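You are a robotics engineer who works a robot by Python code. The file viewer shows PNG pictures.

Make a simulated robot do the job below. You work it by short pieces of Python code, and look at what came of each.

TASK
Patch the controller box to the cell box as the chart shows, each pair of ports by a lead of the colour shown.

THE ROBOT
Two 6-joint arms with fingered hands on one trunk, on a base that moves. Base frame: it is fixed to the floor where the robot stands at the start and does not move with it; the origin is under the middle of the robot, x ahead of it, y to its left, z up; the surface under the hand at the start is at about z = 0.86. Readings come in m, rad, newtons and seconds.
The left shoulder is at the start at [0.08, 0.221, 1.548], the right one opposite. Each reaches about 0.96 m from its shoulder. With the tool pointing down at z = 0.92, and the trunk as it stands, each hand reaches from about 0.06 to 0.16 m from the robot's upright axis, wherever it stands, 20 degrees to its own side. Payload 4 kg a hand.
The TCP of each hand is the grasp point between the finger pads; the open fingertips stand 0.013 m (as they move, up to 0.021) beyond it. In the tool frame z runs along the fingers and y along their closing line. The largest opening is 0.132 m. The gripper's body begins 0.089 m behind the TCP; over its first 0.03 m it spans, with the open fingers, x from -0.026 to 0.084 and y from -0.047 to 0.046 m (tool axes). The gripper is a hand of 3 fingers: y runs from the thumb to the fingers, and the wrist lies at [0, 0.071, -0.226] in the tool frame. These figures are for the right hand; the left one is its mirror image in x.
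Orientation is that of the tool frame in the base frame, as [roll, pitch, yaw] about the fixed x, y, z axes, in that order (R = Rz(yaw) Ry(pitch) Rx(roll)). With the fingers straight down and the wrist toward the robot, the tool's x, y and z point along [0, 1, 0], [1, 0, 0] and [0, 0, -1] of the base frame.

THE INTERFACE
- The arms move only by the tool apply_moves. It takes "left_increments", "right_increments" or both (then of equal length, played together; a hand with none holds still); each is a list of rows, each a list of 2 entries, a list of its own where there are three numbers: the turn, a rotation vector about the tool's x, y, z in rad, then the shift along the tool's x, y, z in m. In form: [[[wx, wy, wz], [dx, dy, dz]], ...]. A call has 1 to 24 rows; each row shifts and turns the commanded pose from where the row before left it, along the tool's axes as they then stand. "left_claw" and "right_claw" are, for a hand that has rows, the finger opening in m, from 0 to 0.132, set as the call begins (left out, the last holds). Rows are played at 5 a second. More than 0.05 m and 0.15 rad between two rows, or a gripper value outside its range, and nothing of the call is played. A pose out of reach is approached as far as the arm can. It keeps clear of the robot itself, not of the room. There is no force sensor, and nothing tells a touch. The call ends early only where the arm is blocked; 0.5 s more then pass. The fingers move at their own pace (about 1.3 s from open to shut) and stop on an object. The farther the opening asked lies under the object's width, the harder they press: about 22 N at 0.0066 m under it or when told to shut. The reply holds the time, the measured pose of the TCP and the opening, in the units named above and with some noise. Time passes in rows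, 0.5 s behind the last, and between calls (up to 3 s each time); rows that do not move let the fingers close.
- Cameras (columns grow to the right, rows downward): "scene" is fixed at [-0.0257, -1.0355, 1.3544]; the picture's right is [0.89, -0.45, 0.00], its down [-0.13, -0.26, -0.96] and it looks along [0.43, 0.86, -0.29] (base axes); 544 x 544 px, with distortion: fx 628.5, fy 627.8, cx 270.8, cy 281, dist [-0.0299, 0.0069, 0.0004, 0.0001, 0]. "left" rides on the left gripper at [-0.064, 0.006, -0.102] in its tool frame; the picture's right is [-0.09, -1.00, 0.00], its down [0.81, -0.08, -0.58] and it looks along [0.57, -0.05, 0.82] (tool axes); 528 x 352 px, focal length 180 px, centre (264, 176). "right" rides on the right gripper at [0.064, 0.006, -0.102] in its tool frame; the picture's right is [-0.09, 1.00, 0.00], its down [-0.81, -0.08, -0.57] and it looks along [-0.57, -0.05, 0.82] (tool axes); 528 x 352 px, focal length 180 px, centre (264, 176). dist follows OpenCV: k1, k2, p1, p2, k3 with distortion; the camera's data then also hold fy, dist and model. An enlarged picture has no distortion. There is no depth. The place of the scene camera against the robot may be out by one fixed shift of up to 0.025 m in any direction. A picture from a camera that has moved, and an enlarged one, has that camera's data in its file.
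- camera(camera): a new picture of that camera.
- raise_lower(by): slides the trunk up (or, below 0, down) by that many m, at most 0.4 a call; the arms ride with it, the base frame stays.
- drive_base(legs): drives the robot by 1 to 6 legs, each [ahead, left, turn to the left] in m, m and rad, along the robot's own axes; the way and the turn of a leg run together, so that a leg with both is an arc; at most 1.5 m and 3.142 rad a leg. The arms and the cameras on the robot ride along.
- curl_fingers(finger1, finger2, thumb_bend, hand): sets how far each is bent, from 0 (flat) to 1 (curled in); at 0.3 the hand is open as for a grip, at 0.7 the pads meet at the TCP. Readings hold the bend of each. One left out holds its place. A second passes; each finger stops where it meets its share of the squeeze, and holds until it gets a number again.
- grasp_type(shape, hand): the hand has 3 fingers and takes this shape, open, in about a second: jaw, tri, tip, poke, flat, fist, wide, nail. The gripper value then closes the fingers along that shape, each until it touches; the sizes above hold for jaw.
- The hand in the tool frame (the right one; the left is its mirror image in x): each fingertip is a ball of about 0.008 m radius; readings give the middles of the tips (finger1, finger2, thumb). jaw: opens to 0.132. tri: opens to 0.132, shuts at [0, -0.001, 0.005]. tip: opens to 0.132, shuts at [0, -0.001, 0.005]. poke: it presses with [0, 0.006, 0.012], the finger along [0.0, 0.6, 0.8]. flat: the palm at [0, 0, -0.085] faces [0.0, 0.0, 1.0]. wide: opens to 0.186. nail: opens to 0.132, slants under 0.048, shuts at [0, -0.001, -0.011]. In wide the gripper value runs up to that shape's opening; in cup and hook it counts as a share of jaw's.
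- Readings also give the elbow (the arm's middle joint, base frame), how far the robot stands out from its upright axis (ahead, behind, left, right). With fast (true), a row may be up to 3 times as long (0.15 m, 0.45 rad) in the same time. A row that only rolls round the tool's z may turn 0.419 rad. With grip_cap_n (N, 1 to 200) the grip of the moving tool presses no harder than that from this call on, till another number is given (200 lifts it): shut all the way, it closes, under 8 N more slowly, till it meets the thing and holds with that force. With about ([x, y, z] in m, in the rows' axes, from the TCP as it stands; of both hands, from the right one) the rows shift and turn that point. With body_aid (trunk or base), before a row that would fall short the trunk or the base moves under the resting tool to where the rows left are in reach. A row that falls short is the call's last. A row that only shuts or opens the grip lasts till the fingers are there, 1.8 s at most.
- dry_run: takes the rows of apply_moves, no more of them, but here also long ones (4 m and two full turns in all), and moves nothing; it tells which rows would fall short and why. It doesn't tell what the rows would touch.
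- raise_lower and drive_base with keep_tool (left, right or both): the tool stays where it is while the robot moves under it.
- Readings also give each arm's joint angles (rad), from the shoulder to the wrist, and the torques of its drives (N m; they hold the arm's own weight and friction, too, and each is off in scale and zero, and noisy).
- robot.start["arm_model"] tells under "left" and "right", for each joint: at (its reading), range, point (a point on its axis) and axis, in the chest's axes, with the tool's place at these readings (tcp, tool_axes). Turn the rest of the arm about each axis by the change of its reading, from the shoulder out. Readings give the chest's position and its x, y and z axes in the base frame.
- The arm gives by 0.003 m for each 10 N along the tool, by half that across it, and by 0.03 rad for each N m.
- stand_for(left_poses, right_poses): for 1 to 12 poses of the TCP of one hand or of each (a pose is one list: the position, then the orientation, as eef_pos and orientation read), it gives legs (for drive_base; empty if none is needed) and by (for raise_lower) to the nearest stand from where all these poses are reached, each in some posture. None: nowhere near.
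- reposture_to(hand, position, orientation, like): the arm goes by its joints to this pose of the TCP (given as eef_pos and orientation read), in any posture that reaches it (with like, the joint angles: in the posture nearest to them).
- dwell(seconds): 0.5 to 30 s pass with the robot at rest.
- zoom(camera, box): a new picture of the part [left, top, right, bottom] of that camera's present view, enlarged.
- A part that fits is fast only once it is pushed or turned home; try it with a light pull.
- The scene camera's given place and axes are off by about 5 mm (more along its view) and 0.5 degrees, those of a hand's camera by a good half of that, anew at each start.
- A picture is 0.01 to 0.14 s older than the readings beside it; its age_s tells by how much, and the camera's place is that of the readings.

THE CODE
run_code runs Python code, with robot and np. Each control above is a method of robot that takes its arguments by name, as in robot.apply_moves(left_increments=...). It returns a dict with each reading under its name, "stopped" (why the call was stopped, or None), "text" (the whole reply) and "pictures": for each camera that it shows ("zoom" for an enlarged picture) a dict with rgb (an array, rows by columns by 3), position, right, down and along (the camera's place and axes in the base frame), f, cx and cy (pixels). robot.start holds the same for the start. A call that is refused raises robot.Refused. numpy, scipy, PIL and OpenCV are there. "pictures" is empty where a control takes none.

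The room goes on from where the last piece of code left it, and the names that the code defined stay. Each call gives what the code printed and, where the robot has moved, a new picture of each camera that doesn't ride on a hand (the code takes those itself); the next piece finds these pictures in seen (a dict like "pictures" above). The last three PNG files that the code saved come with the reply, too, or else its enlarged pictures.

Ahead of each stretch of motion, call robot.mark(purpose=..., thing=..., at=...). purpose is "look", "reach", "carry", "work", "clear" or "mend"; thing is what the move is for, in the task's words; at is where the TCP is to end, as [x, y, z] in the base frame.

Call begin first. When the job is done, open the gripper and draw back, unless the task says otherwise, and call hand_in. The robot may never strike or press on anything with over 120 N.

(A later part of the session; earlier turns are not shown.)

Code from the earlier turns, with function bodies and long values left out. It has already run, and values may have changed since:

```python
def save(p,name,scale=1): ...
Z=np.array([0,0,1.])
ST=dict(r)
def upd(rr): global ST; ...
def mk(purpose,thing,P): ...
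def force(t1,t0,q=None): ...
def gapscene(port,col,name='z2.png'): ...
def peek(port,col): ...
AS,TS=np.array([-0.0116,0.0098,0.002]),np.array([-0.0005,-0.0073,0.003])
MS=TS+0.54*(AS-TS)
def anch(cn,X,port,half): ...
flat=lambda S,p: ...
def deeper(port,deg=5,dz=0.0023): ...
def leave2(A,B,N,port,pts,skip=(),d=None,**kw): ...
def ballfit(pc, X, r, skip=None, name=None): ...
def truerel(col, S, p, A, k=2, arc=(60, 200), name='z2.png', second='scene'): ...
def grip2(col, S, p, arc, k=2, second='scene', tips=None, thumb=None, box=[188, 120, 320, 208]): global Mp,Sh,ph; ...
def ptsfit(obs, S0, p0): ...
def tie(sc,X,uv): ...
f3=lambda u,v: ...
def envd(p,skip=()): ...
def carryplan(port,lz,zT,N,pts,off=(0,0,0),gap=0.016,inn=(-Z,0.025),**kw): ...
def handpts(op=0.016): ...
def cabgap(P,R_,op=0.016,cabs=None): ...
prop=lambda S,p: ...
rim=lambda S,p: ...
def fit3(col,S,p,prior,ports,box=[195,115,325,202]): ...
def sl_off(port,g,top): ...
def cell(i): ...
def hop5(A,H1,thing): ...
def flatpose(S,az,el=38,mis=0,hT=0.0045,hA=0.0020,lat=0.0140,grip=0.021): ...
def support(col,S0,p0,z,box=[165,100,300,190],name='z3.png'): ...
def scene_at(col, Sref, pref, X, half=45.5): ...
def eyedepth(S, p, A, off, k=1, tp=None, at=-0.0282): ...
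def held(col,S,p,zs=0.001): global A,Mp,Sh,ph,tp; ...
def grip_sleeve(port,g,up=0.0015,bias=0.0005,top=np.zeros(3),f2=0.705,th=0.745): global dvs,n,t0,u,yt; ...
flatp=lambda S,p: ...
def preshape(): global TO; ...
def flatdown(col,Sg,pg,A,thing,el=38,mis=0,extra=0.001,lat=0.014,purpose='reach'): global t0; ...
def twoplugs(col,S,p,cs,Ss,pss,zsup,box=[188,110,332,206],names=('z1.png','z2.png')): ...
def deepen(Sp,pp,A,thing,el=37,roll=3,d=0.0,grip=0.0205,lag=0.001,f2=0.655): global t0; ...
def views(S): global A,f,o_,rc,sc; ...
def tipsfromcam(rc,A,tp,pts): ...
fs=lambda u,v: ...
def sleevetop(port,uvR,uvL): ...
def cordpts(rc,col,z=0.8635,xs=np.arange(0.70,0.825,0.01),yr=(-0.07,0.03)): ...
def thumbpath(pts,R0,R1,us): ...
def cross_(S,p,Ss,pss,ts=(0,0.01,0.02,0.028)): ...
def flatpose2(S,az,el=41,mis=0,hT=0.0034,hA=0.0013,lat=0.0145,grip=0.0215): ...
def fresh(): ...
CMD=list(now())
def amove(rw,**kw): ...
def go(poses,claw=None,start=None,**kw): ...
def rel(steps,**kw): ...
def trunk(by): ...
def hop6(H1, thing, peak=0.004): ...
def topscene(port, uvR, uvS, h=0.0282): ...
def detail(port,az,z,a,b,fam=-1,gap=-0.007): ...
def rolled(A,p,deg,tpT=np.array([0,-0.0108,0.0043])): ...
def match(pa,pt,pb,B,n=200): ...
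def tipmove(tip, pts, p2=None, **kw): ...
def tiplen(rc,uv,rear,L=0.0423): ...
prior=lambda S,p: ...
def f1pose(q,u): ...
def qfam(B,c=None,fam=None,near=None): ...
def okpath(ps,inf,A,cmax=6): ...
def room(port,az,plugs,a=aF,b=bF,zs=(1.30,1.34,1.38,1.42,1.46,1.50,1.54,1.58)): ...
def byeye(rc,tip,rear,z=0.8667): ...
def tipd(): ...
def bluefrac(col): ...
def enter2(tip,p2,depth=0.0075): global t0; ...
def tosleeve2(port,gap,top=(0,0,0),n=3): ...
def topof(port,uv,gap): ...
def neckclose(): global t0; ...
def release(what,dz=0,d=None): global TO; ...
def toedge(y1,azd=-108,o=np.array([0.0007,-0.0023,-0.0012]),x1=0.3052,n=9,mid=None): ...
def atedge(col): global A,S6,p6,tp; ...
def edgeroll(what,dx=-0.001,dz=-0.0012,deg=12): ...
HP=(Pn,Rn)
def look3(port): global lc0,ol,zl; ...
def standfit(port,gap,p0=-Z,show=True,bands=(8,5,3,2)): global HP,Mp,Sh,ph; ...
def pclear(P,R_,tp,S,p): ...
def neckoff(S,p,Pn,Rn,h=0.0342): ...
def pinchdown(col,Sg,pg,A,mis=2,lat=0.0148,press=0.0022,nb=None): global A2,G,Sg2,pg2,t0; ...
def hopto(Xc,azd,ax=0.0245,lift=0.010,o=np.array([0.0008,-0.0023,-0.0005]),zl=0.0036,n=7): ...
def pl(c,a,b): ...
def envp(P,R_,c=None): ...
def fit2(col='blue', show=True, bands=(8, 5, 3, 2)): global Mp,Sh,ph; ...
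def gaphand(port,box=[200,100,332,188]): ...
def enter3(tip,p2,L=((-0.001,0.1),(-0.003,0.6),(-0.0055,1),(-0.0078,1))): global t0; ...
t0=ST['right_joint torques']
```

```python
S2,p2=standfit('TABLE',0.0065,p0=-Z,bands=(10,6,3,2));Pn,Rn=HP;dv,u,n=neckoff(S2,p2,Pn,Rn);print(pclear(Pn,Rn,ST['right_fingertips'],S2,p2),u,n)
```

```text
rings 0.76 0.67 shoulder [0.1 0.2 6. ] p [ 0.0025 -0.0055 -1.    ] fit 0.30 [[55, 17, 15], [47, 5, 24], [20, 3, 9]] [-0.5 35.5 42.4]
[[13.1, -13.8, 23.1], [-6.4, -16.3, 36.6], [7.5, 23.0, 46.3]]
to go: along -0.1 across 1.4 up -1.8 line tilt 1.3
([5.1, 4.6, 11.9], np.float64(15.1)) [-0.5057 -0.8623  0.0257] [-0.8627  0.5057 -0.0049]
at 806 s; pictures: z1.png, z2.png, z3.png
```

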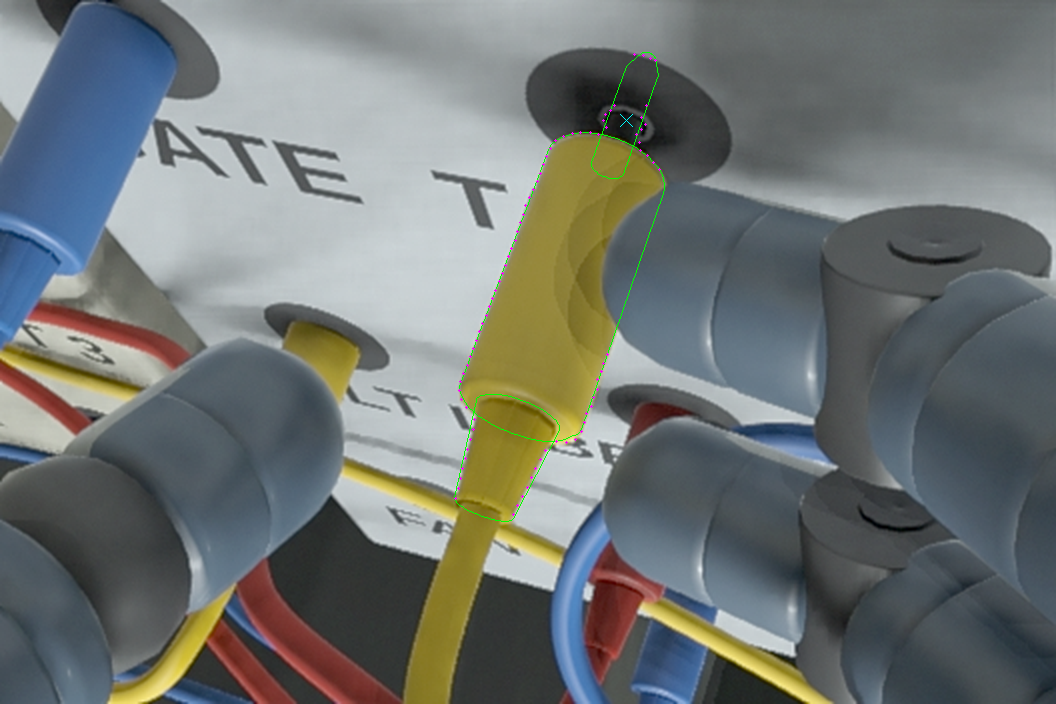

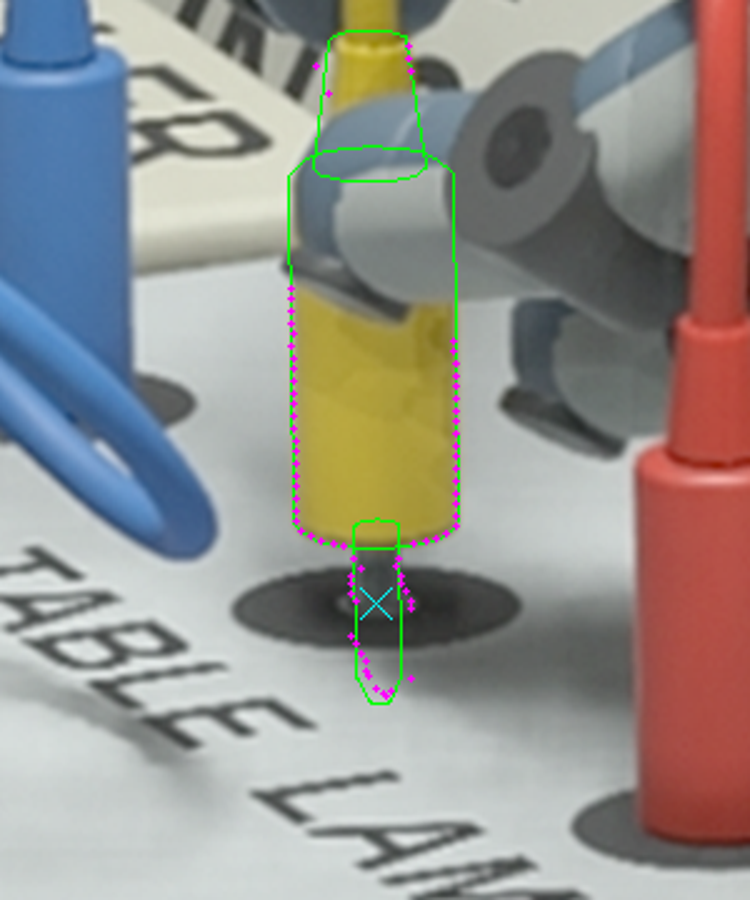

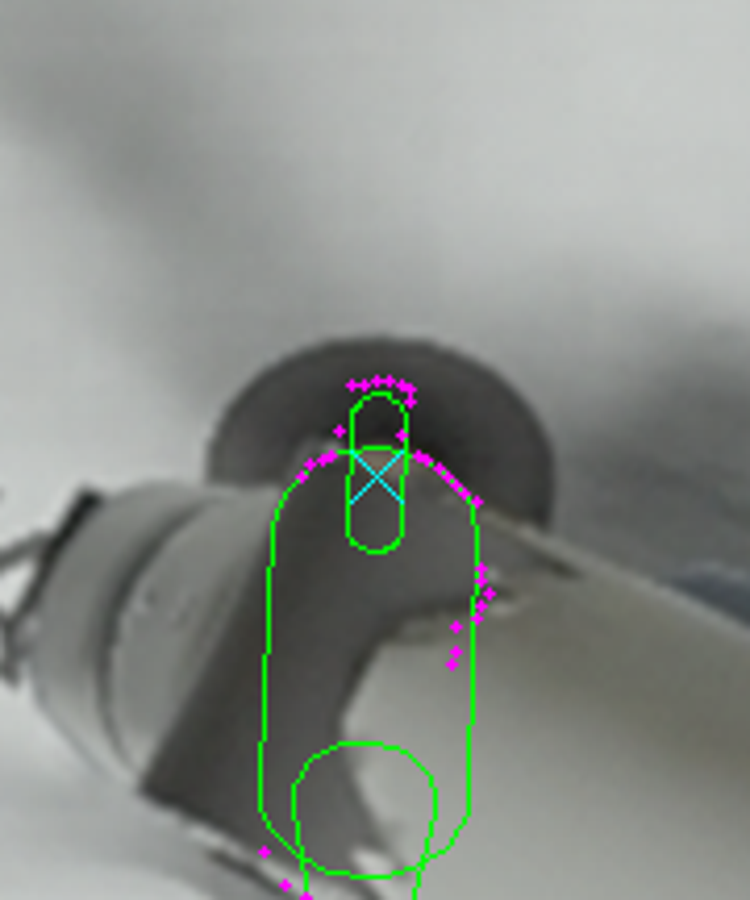

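```python
rel([n*0.0008-Z*0.0015]);neckclose()
if 15<tipd()<22: rel([n*0.0003-Z*0.002,n*0.0002-Z*0.004,-Z*0.004,-Z*0.0035,-Z*0.002]);print(force(ST['right_joint torques'],t0))
```

```text
t 806.6 None moved [-1.5663  0.0366  0.6359] asked [-0.6901  0.4046 -1.5039] to CMD [ 0.4 -4.9  1.3] [[0.012, 0.0201, 0.0049], [-0.0118, 0.0194, 0.0049], [-0.0006, -0.0219, 0.0043]] [0.62, 0.63, 0.62]
[[0.012, 0.0218, 0.0053], [-0.0121, 0.0073, 0.0046], [-0.0006, -0.0013, 0.0011]] 14.8
at 808 s; pictures: scene, 3361_zoom.png, 3363_zoom.png, 3364_zoom.png
```

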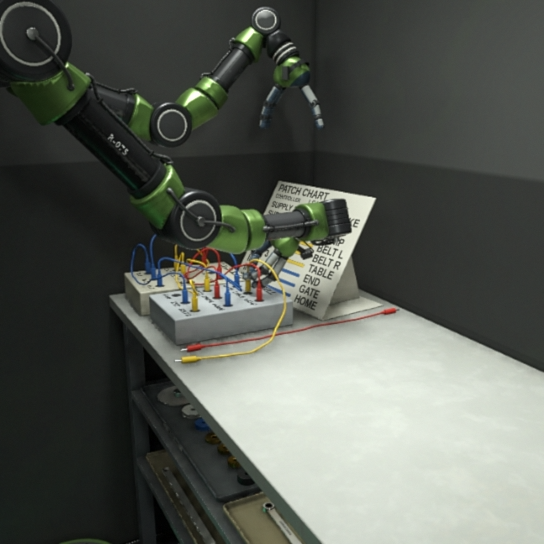

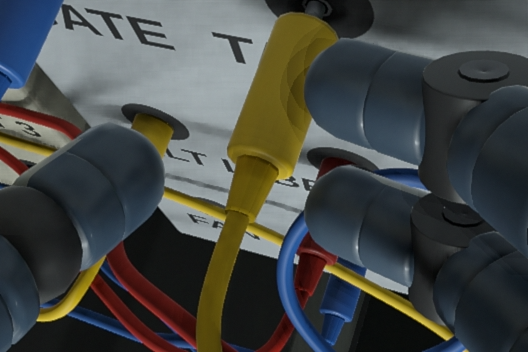

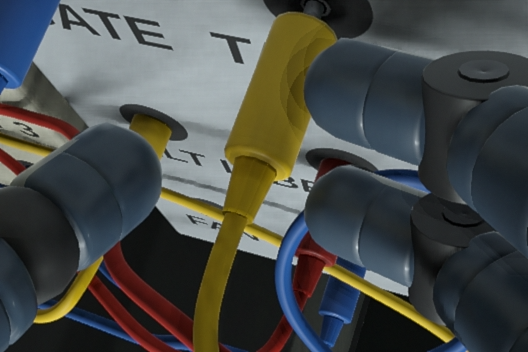

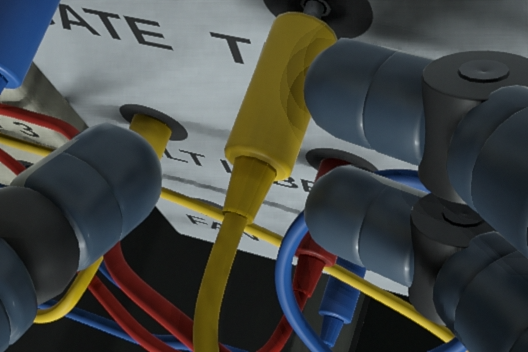

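```python
g=peek('TABLE','yellow')
```

```text
gap by scene [5.8, 5.2, 5.2] ring 0.99
at 808 s; pictures: z1.png, z2.png
```

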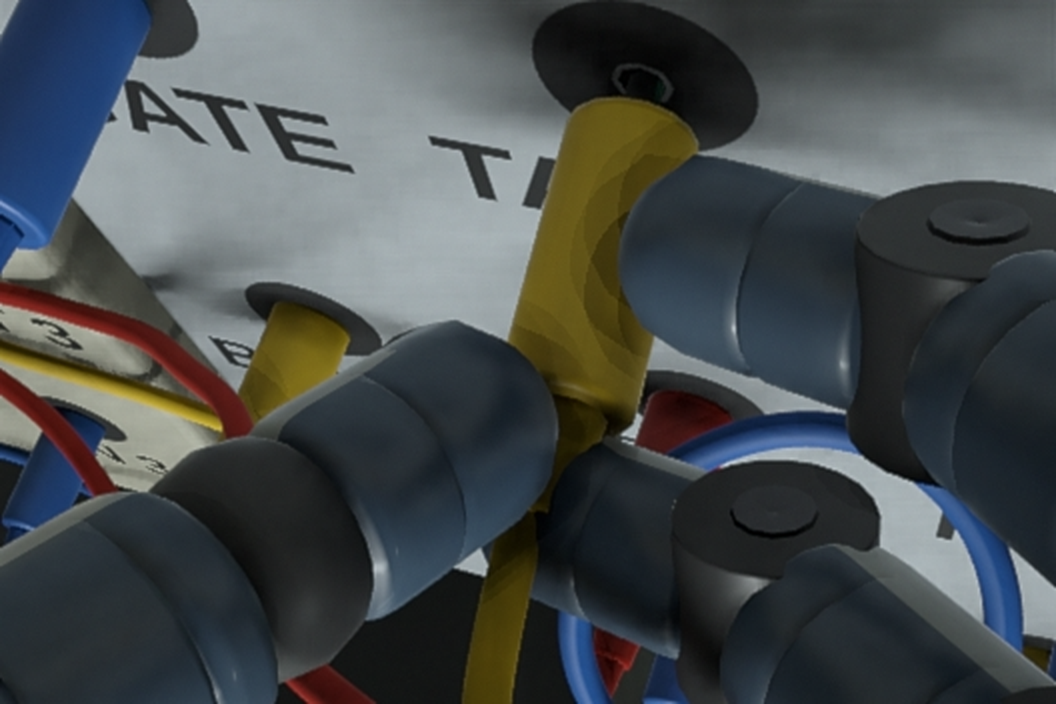

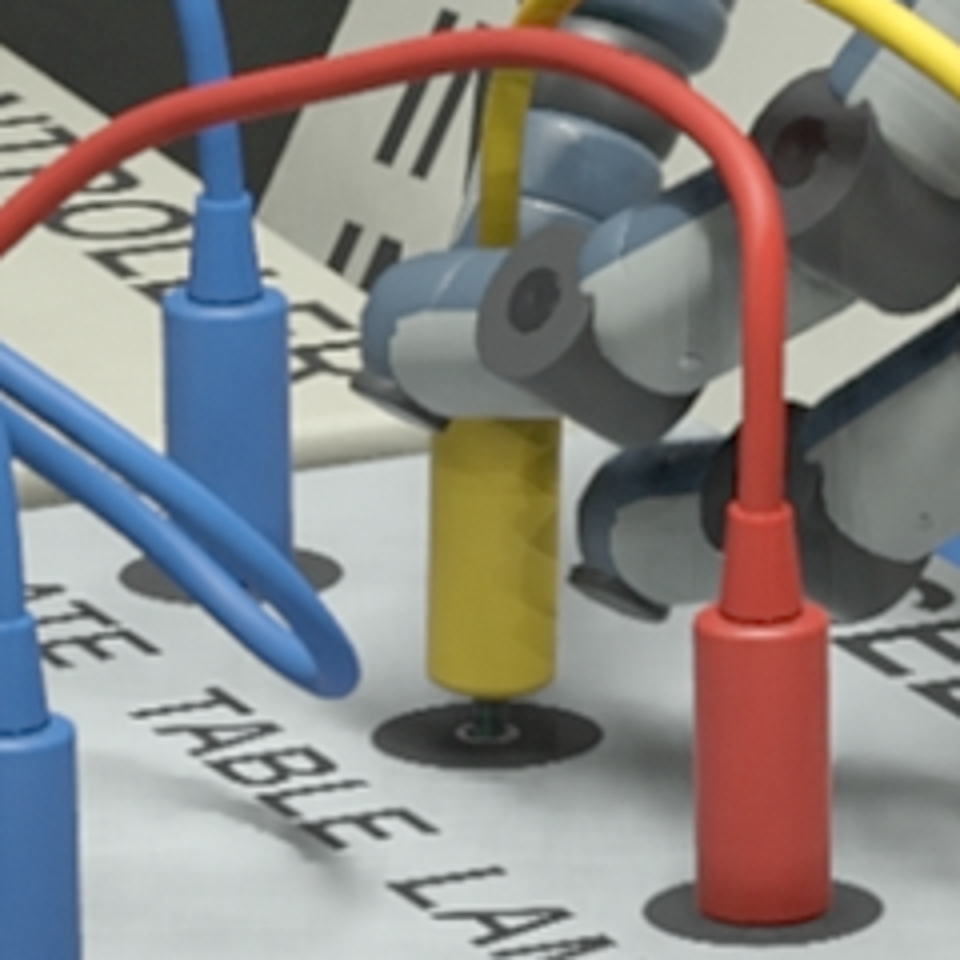

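```python
S2,p2=standfit('TABLE',0.006,p0=-Z,bands=(10,6,3,2));Pn,Rn=HP;dv,u,n=neckoff(S2,p2,Pn,Rn);print(pclear(Pn,Rn,ST['right_fingertips'],S2,p2),AS,TS,MS)
```

```text
rings 0.79 0.78 shoulder [-0.1 -0.8  5.8] p [-0.012   0.0717 -0.9974] fit 0.26 [[27, 0, 12], [57, 0, 13], [28, 0, 5]] [-3.1 35.5 39.4]
[[11.2, -14.3, 22.3], [-6.7, -4.4, 41.7], [5.6, 3.8, 41.1]]
to go: along 2.8 across -2.6 up -2.0 line tilt 4.6
([2.5, -4.8, -3.2], np.float64(14.3)) [-0.0116  0.0098  0.002 ] [-0.0005 -0.0073  0.003 ] [-0.0065  0.0019  0.0025]
at 808 s; pictures: z1.png, z2.png, z3.png
```

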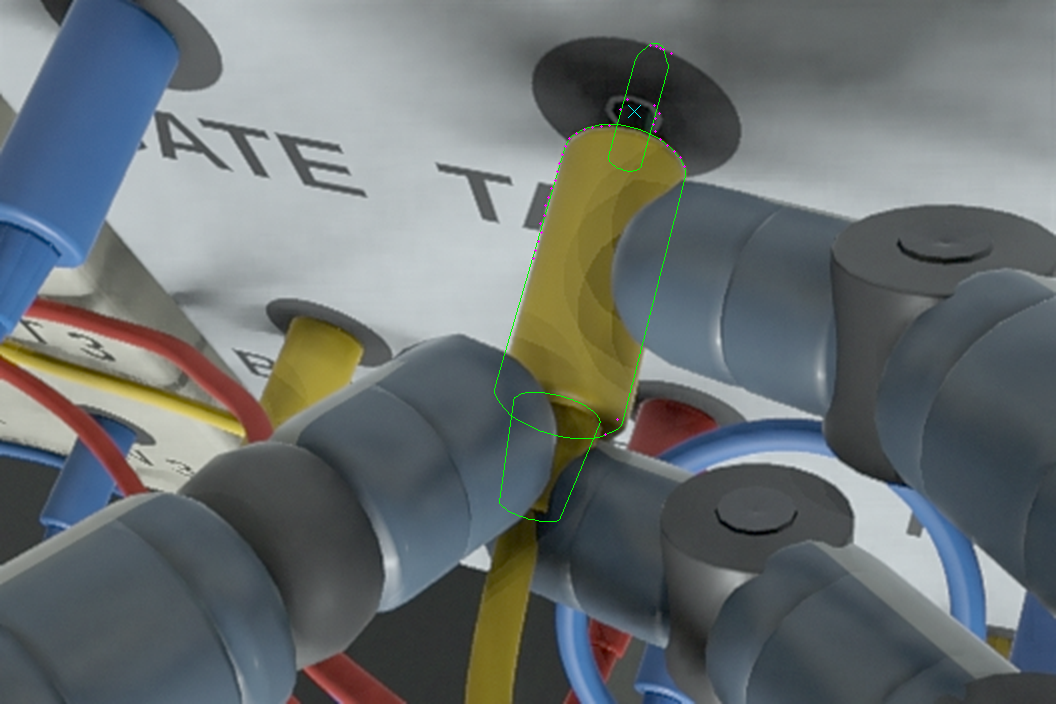

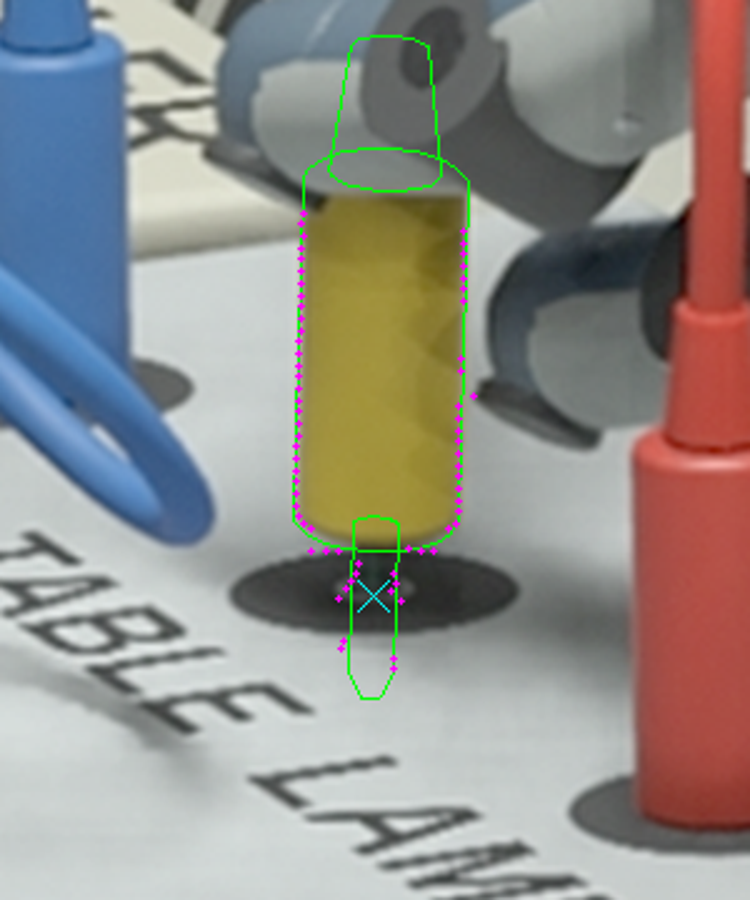

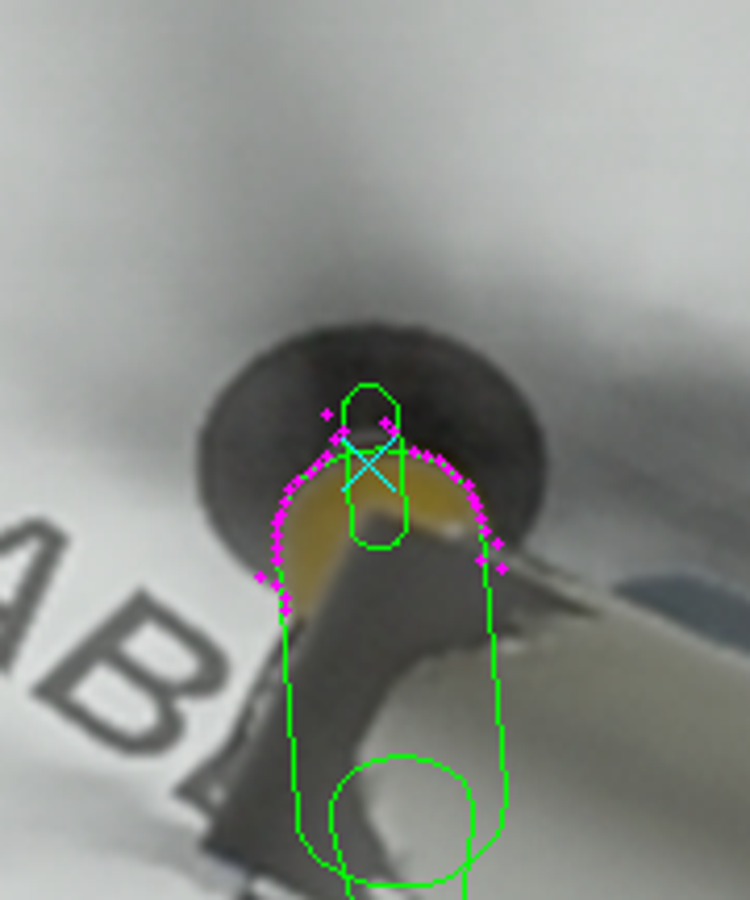

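```python
rel([[-0.0004,0.0013,-0.0015],[-0.0002,0.0008,-0.003],[0,0,-0.003]]);print(force(ST['right_joint torques'],t0),tipd())
```

```text
t 809.4 None moved [-0.5324  0.7053 -5.7002] asked [-0.6  2.1 -7.5] to CMD [-0.1 -3.7  3.9] [[0.012, 0.0218, 0.0053], [-0.0122, 0.0079, 0.0045], [0.0007, -0.0056, 0.0027]] [0.62, 0.7, 0.71]
[  1.1269  -0.1126 -10.3333] 18.75899784103618
at 809 s; pictures: scene, 3378_zoom.png, 3380_zoom.png, 3381_zoom.png
```

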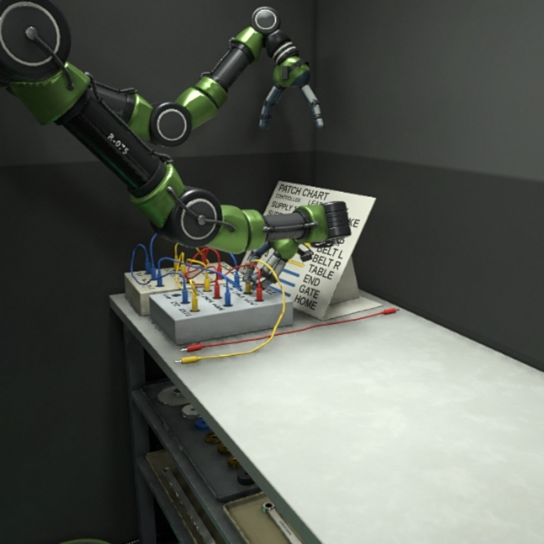

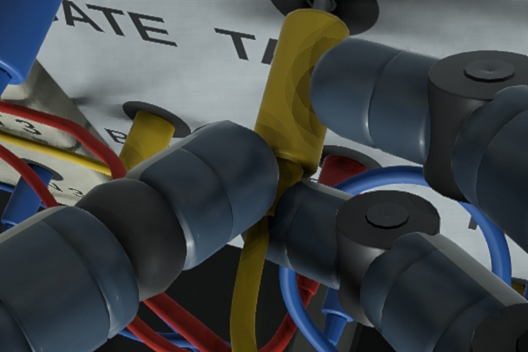

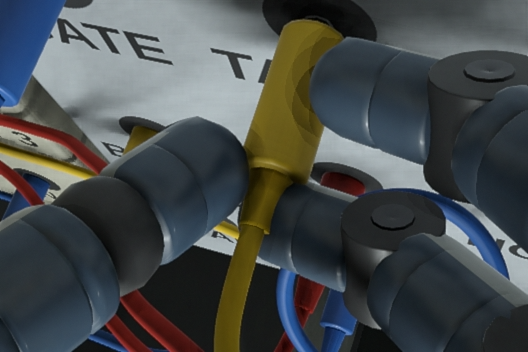

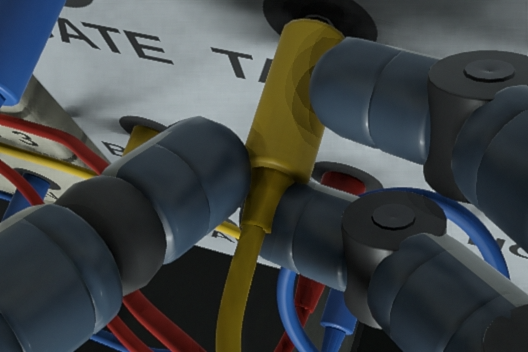

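```python
g=gapscene('TABLE','yellow');S2,p2=standfit('TABLE',g,p0=-Z,bands=(10,6,3,2));Pn,Rn=HP;dv,u,n=neckoff(S2,p2,Pn,Rn)
```

```text
gap by scene [2.8, 2.6, 2.5] ring 0.83
rings 0.67 0.67 shoulder [ 0.2 -0.3  3.1] p [-0.0166  0.0499 -0.9986] fit 0.26 [[41, 0, 4], [47, 0, 10], [16, 0, 13]] [-4.6 32.9 39.8]
[[10.7, -12.9, 17.3], [-7.2, -3.6, 36.6], [5.8, 9.9, 35.8]]
to go: along 2.6 across -3.3 up 0.3 line tilt 3.4
at 809 s; pictures: z1.png, z2.png, z3.png
```

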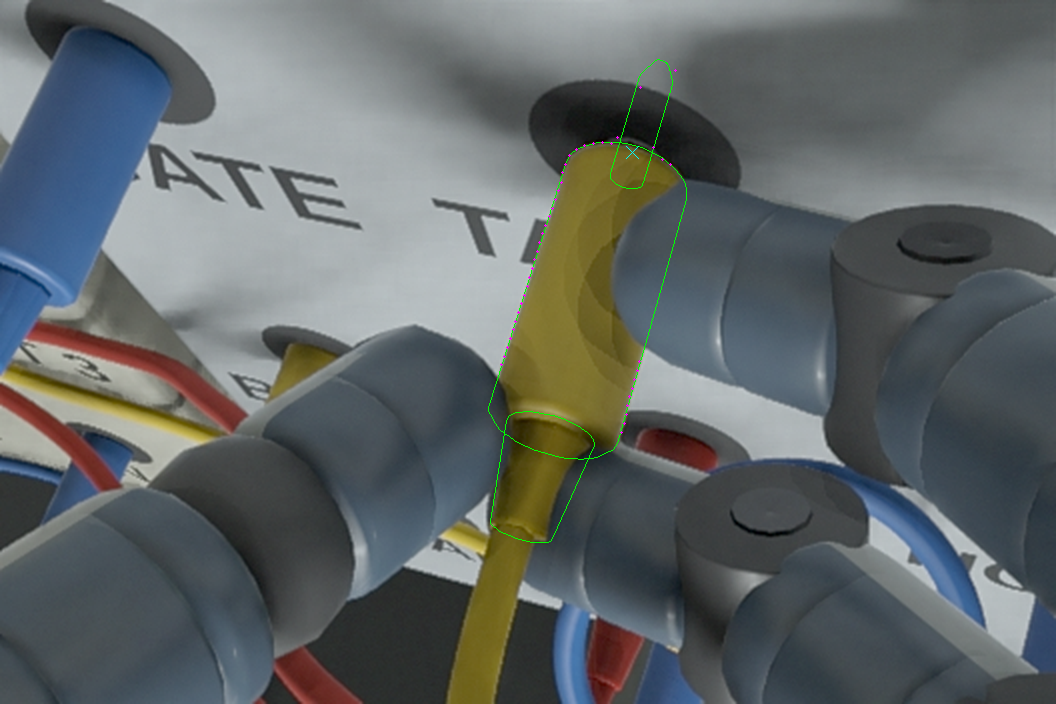

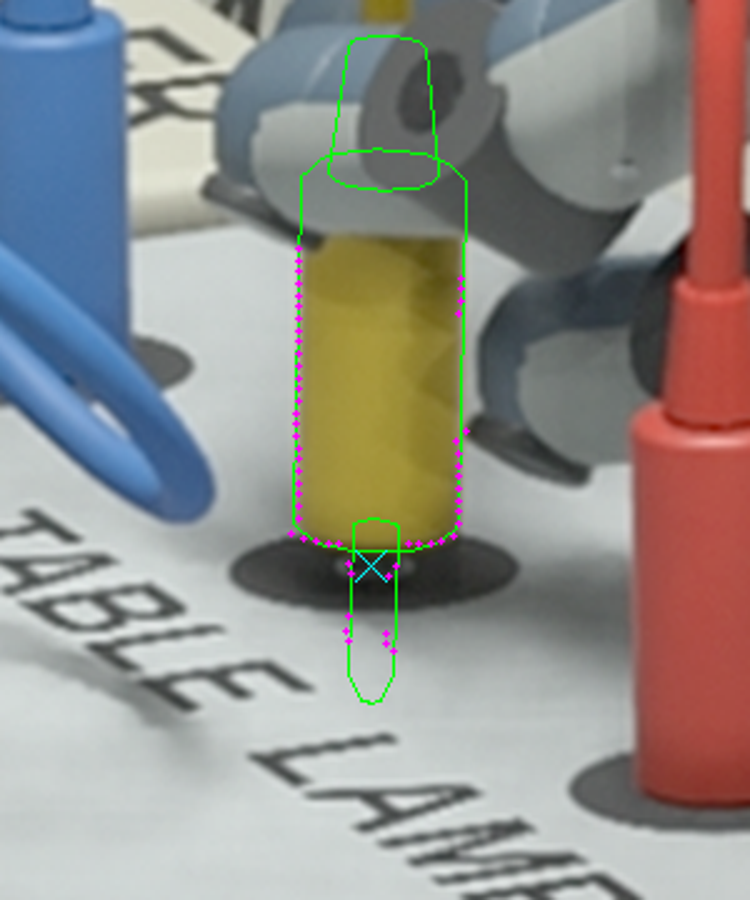

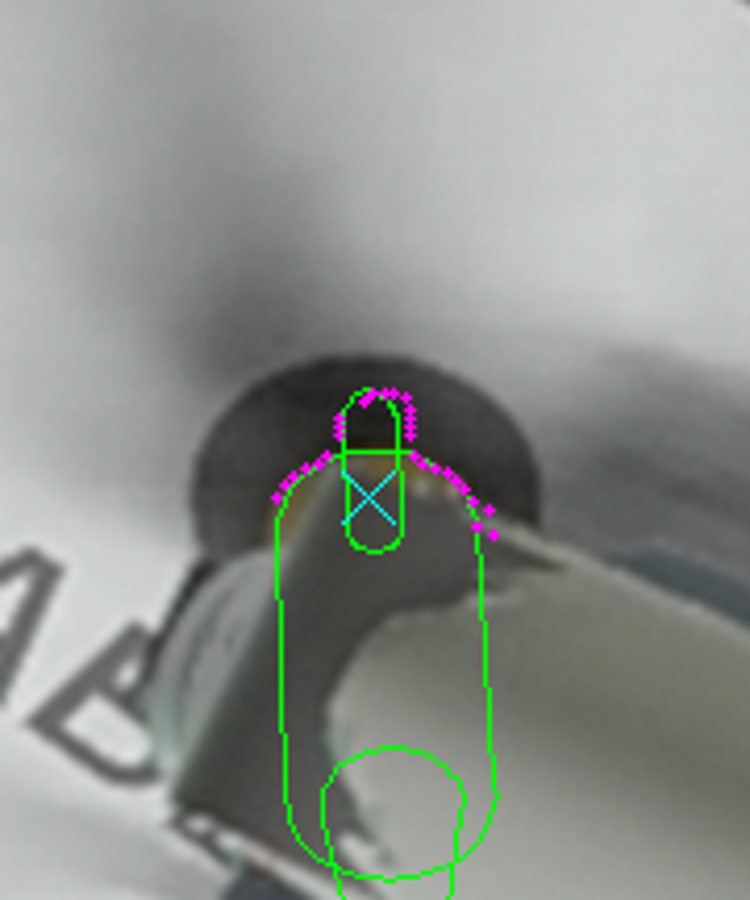

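```python
mk('work','plug into TABLE',CMD[0]);d=-n*0.0027+u*0.0005
rel([d*0.3+Z*0.003,d*0.7+Z*0.0015],right_claw=0.018);print(tipd())
```

```text
t 810.5 None moved [ 0.6128 -1.4259  1.1301] asked [ 2.0726 -1.7988  4.4052] to CMD [-1.6 -3.   0.6] [[0.0119, 0.017, 0.0048], [-0.0117, 0.017, 0.0066], [-0.0004, -0.018, 0.0044]] [0.64, 0.64, 0.65]
36.84467397060259
at 811 s; pictures: scene, 3391_zoom.png, 3393_zoom.png, 3394_zoom.png
```

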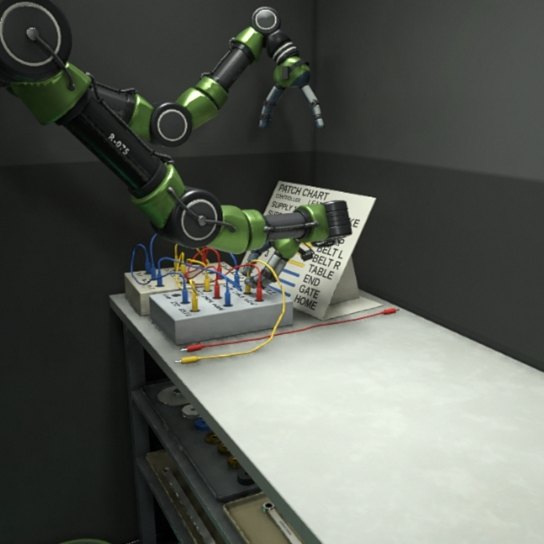

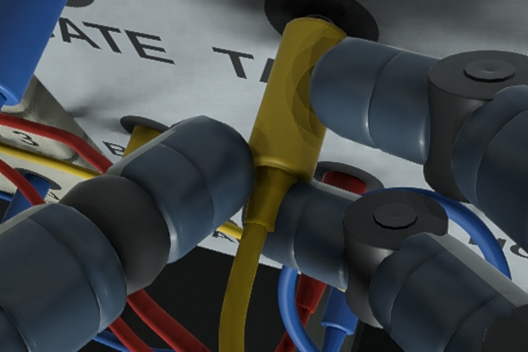

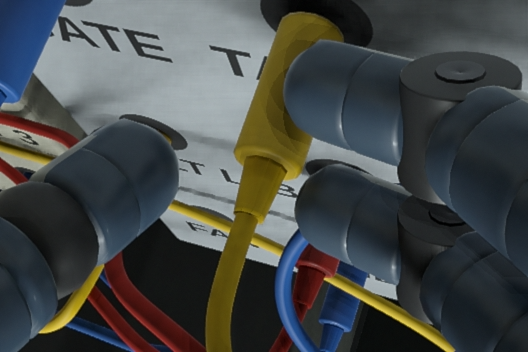

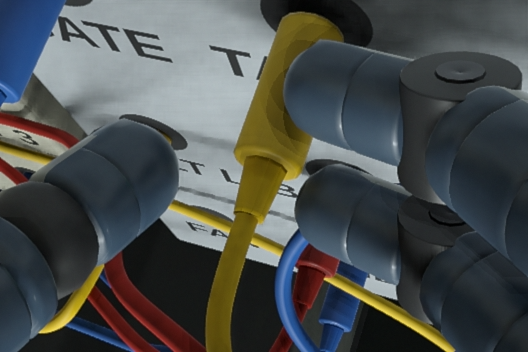

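```python
g=gapscene('TABLE','yellow');S2,p2=standfit('TABLE',g,p0=-Z,bands=(10,6,3,2));Pn,Rn=HP;dv,u,n=neckoff(S2,p2,Pn,Rn)
```

```text
gap by scene [2.6, 2.4, 2.5] ring 0.83
rings 0.71 0.56 shoulder [ 0.1 -0.1  2.4] p [-0.02    0.0186 -0.9996] fit 0.30 [[45, 17, 2], [43, 2, 14], [15, 3, 12]] [-2.8 34.3 40.5]
[[12.9, -10.2, 20.8], [-7.4, -12.7, 32.6], [6.7, 20.3, 41.0]]
to go: along 0.9 across -0.7 up -1.8 line tilt 1.7
at 811 s; pictures: z1.png, z2.png, z3.png
```

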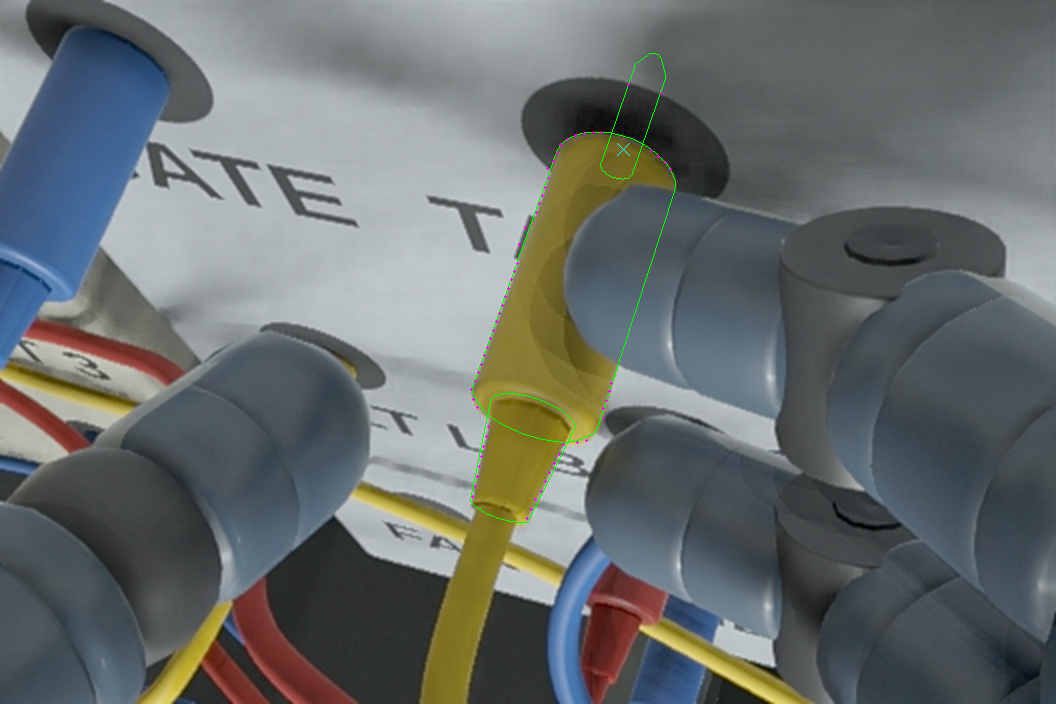

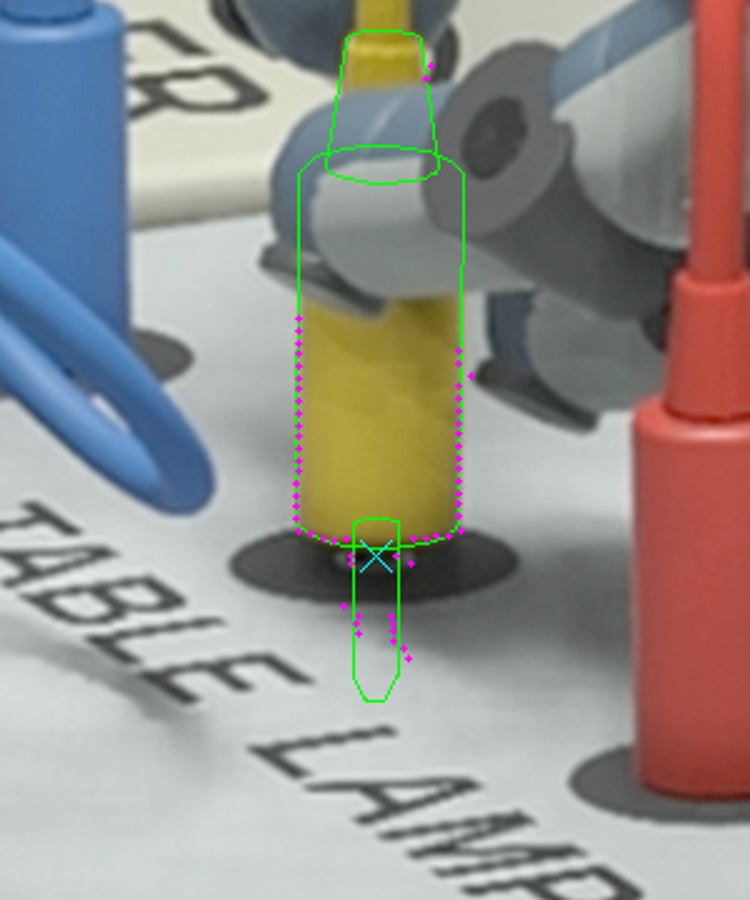

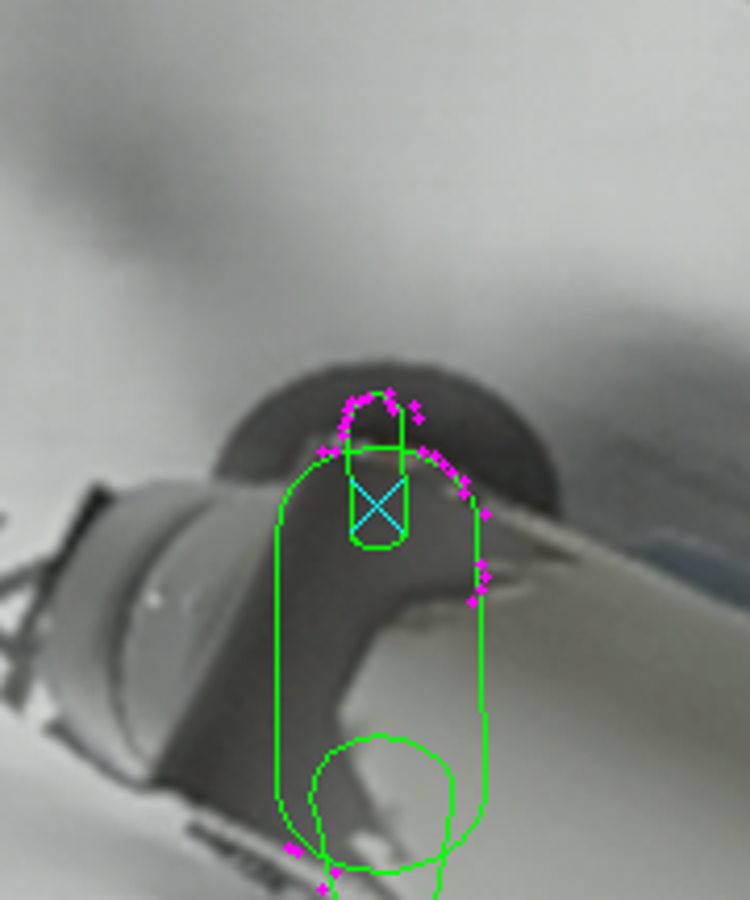

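```python
rel([-n*0.0021+u*0.0004]);t0=ST['right_joint torques'];r=upd(robot.curl_fingers(finger1=0.625,finger2=0.712,thumb_bend=0.735,hand='right'));print(r['right_fingertips'],tipd())
if 14<tipd()<22: rel([n*0.0003-Z*0.003,n*0.0003-Z*0.004,-Z*0.0035,-Z*0.002]);print(force(ST['right_joint torques'],t0),tipd())
```

```text
t 811.1 None moved [ 1.8438 -1.3646 -0.0048] asked [ 1.6063 -1.4098 -0.0463] to CMD [-1.3 -3.   0.7] [[0.0119, 0.017, 0.0048], [-0.0117, 0.017, 0.0066], [-0.0004, -0.018, 0.0044]] [0.64, 0.64, 0.65]
[[0.012, 0.0214, 0.0057], [-0.0115, 0.0083, 0.0048], [-0.0002, -0.0037, 0.0023]] 16.6715326230074
t 813.4 None moved [-1.8107  1.2979 -5.5783] asked [ -0.5169   0.3043 -12.484 ] to CMD [-1.9 -4.6  9.2] [[0.012, 0.0214, 0.0057], [-0.0121, 0.0058, 0.0041], [0.0003, -0.0081, 0.0046]] [0.62, 0.71, 0.7]
[  7.3139   4.1331 -23.1588] 18.633840183923443
at 813 s; pictures: scene, 3409_zoom.png, 3411_zoom.png, 3412_zoom.png
```

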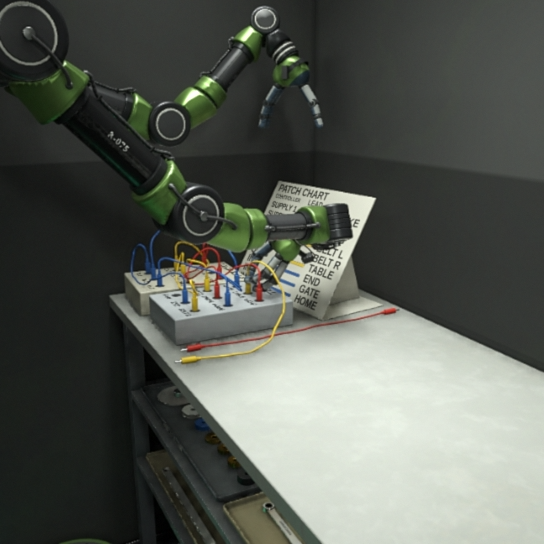

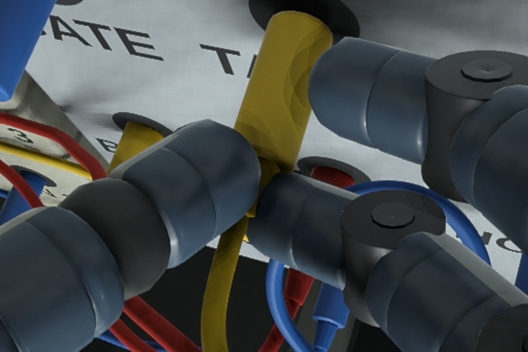

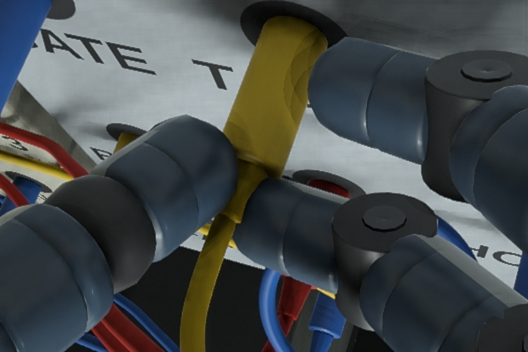

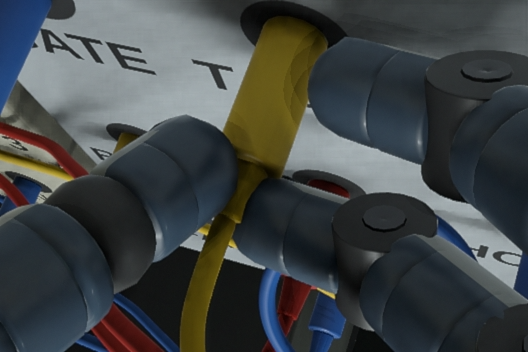

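```python
g=peek('TABLE','yellow')
```

```text
gap by scene [-0.1, -0.3, -0.6] ring 0.82
at 813 s; pictures: z1.png, z2.png
```

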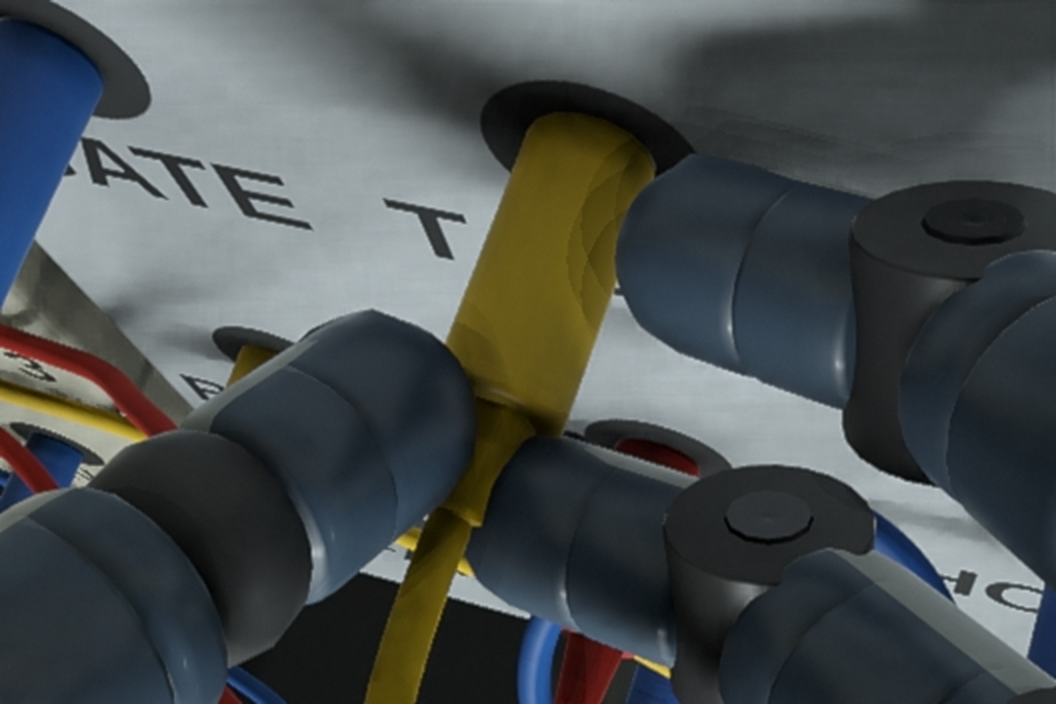

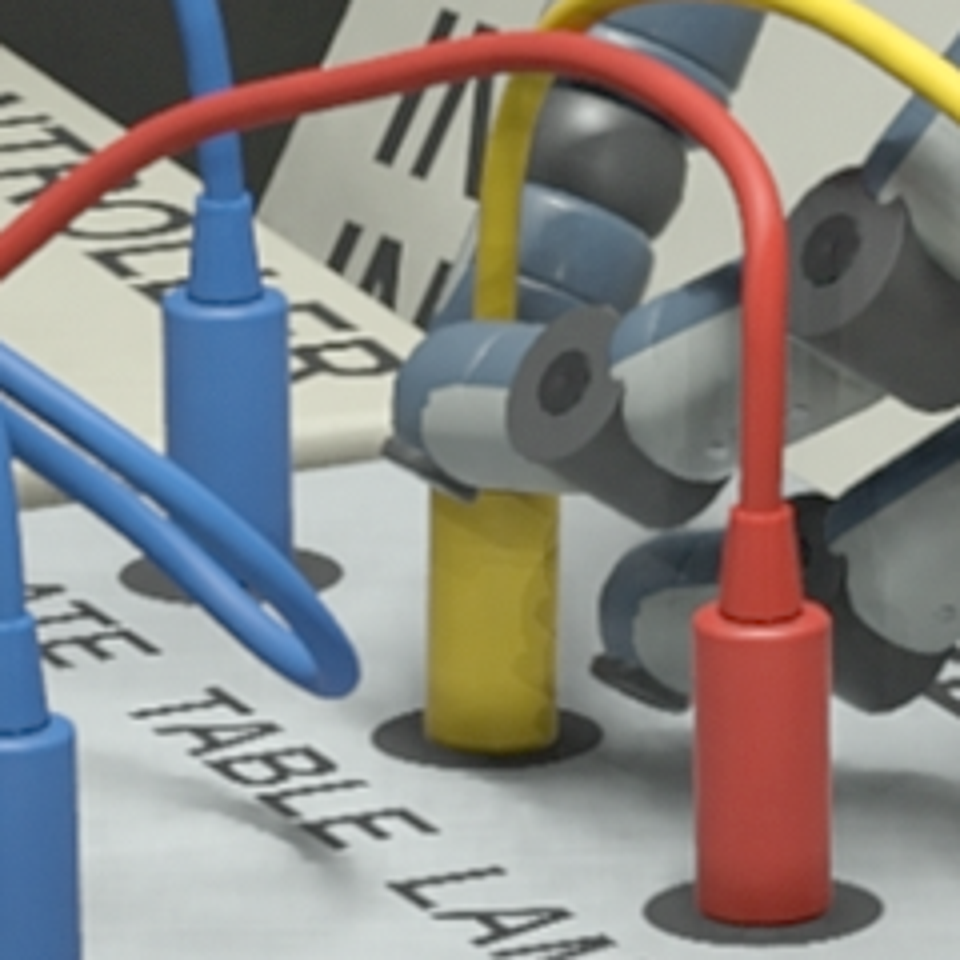

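```python
mk('work','yellow plug in TABLE (light pull)',CMD[0]+Z*0.012);rel([[0,0,0.0045],[0,0,0.004],[0,0,0.0035]]);print(force(ST['right_joint torques'],t0))
```

```text
t 814.7 None moved [0.3208 0.2293 3.183 ] asked [ 0.  0. 12.] to CMD [-1.6 -4.3  0.4] [[0.012, 0.0214, 0.0057], [-0.012, 0.0094, 0.0054], [0.0003, -0.0034, -0.0004]] [0.62, 0.69, 0.77]
[ 0.2771 -0.3829  0.5043]
at 815 s; pictures: scene, 3419_zoom.png, 3421_zoom.png, 3422_zoom.png
```

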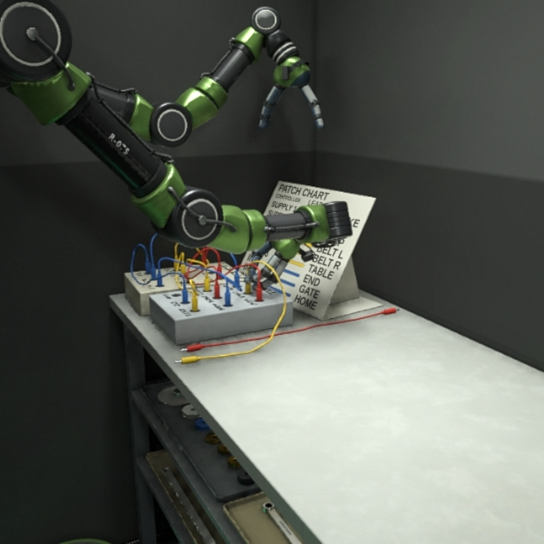

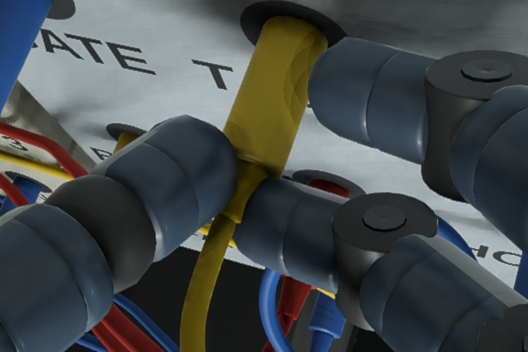

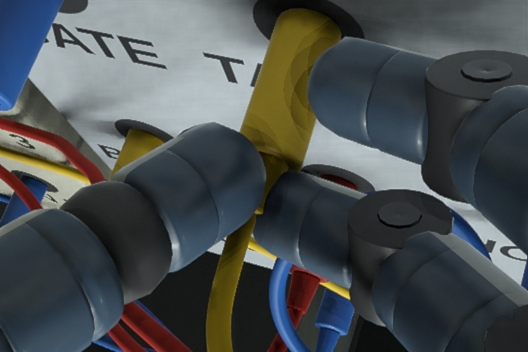

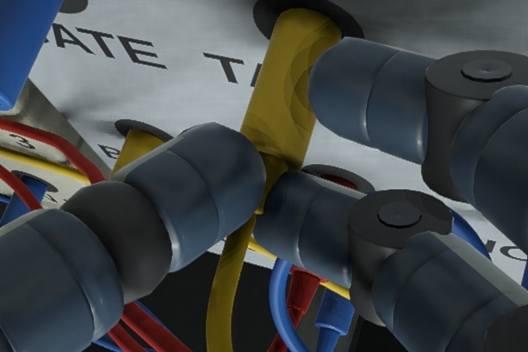

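```python
g=gapscene('TABLE','yellow');X=np.array([0.49,0.10,0.95]);sc=anch('scene',X,'TABLE',100);save(sc,'z1.png',2);lc=anch('left',X,'TABLE',120);save(lc,'z3.png',2);save(robot.camera(camera='right')['pictures']['right'],'z2.png',2)
```

```text
gap by scene [-0.2, -0.5, -0.8] ring 0.82
scene ring 0.71
left ring 0.68
at 815 s; pictures: z1.png, z3.png, z2.png
```

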